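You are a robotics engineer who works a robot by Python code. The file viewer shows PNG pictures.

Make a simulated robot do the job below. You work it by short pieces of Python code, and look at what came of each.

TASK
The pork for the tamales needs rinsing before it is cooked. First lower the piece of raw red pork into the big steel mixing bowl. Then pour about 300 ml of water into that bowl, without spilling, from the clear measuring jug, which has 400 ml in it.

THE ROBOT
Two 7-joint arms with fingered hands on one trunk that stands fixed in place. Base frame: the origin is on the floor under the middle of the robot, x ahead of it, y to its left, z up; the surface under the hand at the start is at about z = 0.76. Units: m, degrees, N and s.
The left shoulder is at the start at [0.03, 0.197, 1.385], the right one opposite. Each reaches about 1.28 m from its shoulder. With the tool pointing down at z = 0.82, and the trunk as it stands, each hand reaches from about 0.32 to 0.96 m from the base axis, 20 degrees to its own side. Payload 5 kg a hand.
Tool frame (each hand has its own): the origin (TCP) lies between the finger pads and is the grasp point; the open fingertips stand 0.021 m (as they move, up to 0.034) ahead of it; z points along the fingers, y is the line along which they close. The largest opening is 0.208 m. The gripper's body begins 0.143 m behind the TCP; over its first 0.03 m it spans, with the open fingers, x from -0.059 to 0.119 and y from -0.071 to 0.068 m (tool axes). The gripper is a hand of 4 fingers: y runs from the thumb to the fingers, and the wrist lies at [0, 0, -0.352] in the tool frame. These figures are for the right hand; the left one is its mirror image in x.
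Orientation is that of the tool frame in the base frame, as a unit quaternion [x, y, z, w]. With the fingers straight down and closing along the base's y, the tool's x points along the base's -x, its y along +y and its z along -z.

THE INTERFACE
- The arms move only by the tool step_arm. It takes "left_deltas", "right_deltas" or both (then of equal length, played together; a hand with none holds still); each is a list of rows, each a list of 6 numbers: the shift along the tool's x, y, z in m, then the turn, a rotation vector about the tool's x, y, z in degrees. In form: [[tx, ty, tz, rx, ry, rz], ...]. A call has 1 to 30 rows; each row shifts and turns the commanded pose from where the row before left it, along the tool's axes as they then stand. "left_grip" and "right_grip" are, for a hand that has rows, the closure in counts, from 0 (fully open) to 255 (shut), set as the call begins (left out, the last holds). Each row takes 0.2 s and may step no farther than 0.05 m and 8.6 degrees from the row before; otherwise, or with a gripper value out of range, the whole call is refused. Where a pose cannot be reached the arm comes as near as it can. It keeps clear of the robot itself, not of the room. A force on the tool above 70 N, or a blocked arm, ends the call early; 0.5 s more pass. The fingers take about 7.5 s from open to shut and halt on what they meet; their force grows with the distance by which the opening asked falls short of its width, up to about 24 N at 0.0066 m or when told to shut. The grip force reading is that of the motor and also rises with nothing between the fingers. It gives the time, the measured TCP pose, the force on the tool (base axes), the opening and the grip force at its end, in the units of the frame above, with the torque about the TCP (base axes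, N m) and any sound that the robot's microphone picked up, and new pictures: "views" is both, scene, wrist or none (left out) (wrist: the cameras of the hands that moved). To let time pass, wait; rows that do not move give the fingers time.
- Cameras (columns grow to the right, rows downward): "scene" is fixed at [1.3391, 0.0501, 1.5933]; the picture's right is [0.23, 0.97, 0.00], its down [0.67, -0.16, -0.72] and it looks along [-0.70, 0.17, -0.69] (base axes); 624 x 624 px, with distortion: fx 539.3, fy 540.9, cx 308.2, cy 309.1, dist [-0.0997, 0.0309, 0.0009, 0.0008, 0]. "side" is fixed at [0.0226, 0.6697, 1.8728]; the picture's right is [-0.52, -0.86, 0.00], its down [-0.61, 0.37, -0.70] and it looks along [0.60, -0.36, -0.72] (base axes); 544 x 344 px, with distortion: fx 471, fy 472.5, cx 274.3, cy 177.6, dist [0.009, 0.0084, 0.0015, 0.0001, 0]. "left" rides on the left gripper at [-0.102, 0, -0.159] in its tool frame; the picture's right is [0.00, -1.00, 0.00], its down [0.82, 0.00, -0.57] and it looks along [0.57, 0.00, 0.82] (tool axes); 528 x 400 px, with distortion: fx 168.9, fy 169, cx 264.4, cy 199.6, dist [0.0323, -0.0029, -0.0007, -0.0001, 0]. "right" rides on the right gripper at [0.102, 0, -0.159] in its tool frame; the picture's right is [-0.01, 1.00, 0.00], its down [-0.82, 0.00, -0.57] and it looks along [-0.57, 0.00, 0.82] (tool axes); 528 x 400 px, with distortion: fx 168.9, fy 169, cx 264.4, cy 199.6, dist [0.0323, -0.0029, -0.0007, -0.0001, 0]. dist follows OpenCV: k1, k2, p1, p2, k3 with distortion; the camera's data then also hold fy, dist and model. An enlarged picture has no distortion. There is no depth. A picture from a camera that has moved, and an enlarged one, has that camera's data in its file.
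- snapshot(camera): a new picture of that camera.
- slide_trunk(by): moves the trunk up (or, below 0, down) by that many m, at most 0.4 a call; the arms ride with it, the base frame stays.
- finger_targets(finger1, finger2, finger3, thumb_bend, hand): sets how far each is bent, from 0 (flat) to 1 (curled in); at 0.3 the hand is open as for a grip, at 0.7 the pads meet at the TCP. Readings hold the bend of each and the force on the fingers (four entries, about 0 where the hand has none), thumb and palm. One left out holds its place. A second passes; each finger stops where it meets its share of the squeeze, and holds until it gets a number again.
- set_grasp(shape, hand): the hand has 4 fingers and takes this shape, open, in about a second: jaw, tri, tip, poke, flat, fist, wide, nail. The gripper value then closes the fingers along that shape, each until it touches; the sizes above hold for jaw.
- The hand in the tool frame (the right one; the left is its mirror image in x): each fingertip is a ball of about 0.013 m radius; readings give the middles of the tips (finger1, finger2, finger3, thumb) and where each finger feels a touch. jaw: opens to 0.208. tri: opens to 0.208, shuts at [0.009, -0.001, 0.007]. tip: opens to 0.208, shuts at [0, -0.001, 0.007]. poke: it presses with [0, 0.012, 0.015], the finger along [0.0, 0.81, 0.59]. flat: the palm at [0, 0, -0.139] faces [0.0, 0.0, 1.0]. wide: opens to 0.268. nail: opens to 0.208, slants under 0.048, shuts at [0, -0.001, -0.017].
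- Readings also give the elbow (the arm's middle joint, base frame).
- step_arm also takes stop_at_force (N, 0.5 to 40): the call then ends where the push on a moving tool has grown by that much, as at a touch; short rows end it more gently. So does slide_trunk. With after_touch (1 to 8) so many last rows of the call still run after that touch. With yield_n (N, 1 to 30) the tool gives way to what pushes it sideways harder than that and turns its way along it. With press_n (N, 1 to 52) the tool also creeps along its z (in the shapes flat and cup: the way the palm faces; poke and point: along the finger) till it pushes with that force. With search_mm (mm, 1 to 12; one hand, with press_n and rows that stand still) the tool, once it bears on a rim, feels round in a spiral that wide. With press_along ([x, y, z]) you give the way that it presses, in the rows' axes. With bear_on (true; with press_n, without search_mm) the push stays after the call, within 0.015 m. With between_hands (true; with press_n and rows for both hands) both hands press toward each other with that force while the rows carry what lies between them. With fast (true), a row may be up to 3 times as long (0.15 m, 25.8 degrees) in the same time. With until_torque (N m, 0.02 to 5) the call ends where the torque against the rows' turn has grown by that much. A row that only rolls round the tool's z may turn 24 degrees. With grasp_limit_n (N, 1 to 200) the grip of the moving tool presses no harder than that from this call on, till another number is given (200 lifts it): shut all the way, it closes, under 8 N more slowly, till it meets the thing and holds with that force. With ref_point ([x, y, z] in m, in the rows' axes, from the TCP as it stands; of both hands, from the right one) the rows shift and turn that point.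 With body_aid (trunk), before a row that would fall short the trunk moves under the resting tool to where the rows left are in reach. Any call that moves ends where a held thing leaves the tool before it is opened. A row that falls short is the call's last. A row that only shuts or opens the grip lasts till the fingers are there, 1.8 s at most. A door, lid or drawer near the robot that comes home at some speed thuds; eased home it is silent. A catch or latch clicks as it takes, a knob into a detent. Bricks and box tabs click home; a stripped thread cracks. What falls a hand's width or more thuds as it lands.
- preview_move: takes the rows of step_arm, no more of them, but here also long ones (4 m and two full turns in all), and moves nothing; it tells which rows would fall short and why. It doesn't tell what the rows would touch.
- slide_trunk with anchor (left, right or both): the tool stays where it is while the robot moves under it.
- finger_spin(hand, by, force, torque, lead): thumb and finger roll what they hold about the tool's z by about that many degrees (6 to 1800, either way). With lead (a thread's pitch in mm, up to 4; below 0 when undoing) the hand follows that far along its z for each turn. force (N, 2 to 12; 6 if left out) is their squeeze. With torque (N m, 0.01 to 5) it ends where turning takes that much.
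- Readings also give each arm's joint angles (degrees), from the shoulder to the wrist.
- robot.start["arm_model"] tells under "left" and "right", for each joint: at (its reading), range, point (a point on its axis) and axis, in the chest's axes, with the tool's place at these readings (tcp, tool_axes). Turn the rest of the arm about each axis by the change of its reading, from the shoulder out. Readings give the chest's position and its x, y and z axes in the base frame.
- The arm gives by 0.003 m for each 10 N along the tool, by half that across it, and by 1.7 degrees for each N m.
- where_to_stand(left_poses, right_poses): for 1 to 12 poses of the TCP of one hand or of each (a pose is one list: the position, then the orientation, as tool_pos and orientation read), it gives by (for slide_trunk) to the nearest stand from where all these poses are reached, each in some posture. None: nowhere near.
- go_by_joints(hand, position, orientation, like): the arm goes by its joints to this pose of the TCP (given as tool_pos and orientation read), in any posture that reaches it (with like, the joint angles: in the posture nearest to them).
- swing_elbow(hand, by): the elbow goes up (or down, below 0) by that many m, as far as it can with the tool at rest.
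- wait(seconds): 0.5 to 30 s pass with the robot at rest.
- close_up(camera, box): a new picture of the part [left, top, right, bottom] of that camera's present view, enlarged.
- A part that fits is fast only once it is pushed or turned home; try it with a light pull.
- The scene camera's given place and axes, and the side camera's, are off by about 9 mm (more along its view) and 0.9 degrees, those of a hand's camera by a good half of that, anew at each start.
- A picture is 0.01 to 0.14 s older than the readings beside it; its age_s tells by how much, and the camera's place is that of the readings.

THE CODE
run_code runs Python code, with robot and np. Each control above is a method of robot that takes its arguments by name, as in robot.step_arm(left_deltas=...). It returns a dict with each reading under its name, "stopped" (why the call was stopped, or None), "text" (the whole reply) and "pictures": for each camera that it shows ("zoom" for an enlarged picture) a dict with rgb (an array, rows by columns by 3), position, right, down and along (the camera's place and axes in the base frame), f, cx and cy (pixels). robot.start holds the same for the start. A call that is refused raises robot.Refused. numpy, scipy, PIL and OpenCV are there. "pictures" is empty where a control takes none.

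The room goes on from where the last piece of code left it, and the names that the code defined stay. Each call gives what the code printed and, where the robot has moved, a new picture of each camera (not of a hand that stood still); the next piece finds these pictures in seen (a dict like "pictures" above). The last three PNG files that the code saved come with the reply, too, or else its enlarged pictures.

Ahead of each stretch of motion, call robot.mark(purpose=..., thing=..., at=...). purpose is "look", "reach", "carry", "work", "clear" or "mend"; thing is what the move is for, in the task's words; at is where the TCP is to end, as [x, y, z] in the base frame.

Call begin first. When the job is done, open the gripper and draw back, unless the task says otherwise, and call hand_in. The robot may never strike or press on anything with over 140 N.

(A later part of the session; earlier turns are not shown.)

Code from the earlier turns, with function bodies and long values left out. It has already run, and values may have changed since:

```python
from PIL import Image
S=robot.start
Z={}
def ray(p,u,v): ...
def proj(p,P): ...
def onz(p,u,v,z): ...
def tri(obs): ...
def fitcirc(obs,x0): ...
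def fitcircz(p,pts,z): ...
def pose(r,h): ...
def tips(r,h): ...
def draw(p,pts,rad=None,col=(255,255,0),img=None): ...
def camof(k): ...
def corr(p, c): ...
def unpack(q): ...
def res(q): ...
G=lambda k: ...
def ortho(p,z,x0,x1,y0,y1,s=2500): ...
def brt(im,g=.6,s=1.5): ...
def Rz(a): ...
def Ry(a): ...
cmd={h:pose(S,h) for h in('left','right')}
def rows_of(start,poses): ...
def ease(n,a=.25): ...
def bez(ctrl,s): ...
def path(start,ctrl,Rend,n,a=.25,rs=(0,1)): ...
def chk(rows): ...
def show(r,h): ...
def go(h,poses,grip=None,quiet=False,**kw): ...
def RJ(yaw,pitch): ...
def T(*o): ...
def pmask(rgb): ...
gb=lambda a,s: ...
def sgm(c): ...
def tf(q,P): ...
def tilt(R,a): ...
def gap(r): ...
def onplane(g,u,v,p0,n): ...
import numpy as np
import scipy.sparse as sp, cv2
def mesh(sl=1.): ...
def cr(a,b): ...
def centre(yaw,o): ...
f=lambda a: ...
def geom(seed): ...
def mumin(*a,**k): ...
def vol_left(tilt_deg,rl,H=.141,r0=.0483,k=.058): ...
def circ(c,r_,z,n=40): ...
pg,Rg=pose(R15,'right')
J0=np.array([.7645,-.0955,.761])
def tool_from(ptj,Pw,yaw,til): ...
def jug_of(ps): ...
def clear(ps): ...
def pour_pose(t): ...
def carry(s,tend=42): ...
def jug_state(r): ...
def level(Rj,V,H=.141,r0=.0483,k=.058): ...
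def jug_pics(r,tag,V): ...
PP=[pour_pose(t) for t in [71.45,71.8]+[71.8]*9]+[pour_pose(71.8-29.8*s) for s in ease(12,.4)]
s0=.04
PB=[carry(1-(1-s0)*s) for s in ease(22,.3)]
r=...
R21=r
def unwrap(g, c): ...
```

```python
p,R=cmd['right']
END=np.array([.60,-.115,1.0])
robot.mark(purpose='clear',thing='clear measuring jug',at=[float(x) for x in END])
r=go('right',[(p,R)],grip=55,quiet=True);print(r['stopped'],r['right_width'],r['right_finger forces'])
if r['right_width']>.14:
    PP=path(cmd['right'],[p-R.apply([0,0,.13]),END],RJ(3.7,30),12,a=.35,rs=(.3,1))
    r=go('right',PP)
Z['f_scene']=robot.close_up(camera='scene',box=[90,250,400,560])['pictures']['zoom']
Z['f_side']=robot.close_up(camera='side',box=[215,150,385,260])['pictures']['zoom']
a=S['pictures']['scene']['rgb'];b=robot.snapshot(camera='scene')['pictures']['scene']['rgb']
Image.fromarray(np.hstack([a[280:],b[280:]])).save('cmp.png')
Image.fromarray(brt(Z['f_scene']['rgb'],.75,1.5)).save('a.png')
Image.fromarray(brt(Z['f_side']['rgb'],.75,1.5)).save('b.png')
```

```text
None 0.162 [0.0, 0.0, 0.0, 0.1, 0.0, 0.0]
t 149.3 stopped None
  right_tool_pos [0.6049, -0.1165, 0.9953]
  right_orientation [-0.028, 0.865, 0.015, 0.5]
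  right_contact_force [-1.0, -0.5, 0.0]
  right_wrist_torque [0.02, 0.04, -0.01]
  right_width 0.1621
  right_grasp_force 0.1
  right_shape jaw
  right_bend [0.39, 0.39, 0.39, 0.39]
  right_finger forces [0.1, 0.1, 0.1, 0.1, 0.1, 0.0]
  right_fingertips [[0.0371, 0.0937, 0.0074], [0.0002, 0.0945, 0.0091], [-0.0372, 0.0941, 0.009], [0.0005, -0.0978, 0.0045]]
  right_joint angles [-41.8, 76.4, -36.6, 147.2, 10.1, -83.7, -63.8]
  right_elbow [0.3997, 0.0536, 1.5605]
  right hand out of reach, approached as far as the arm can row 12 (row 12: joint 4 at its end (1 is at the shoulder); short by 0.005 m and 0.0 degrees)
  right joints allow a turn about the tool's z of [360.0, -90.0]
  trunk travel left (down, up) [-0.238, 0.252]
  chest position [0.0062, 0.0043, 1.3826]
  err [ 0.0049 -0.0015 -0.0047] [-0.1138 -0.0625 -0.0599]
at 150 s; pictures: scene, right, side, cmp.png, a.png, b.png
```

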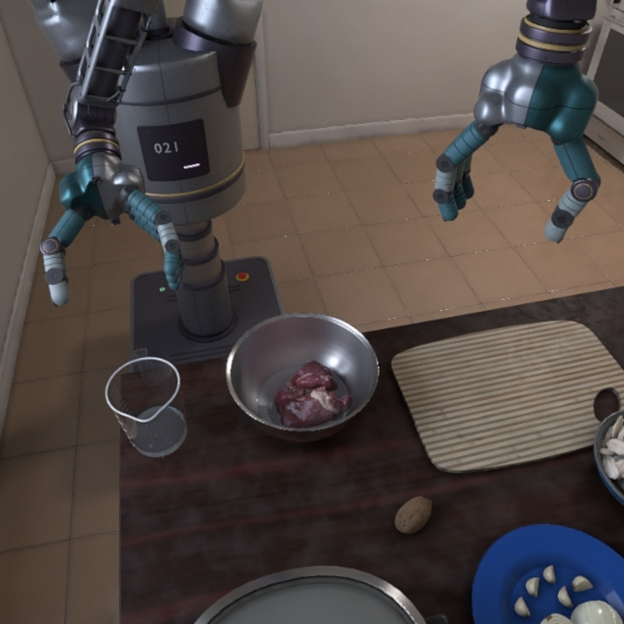

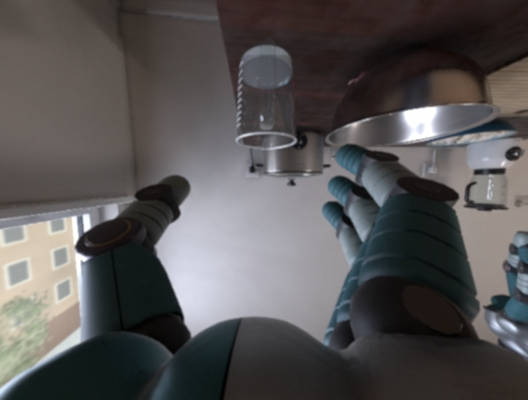

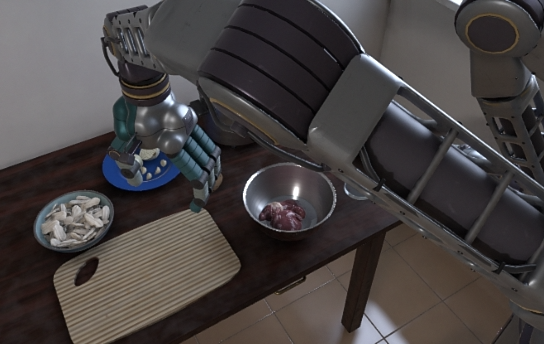

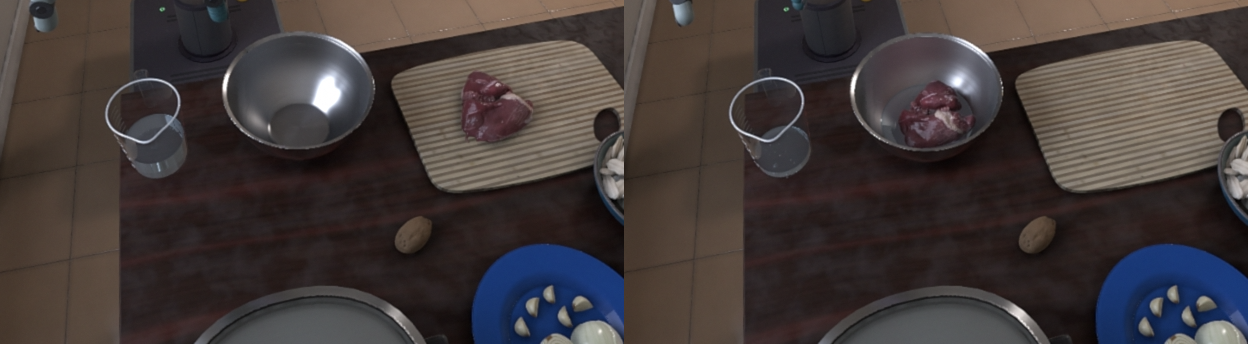

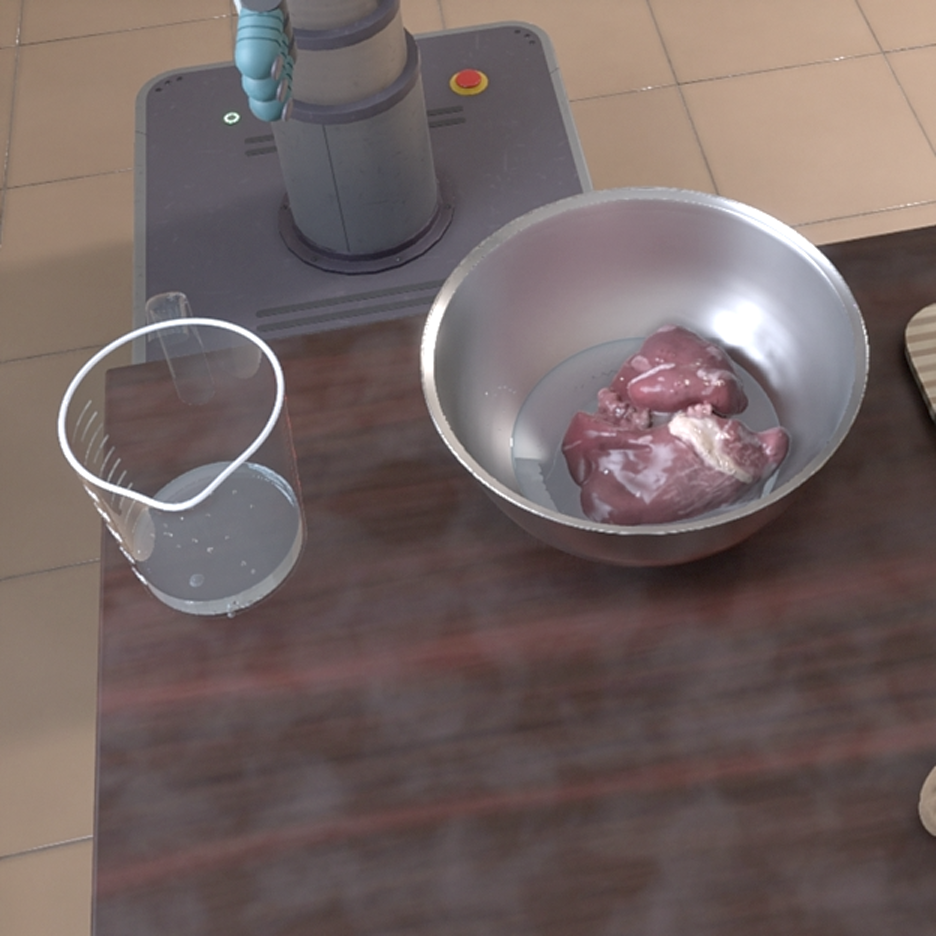

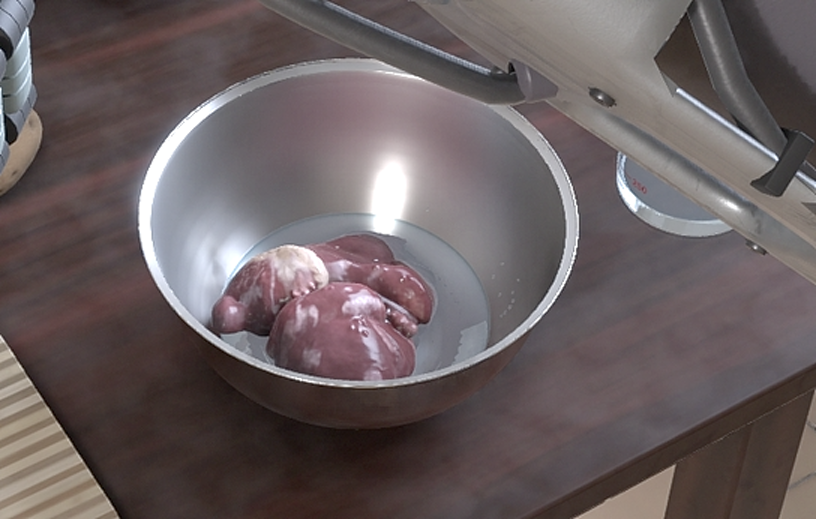

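Request:
hand_in()

```text
Handed in.
```

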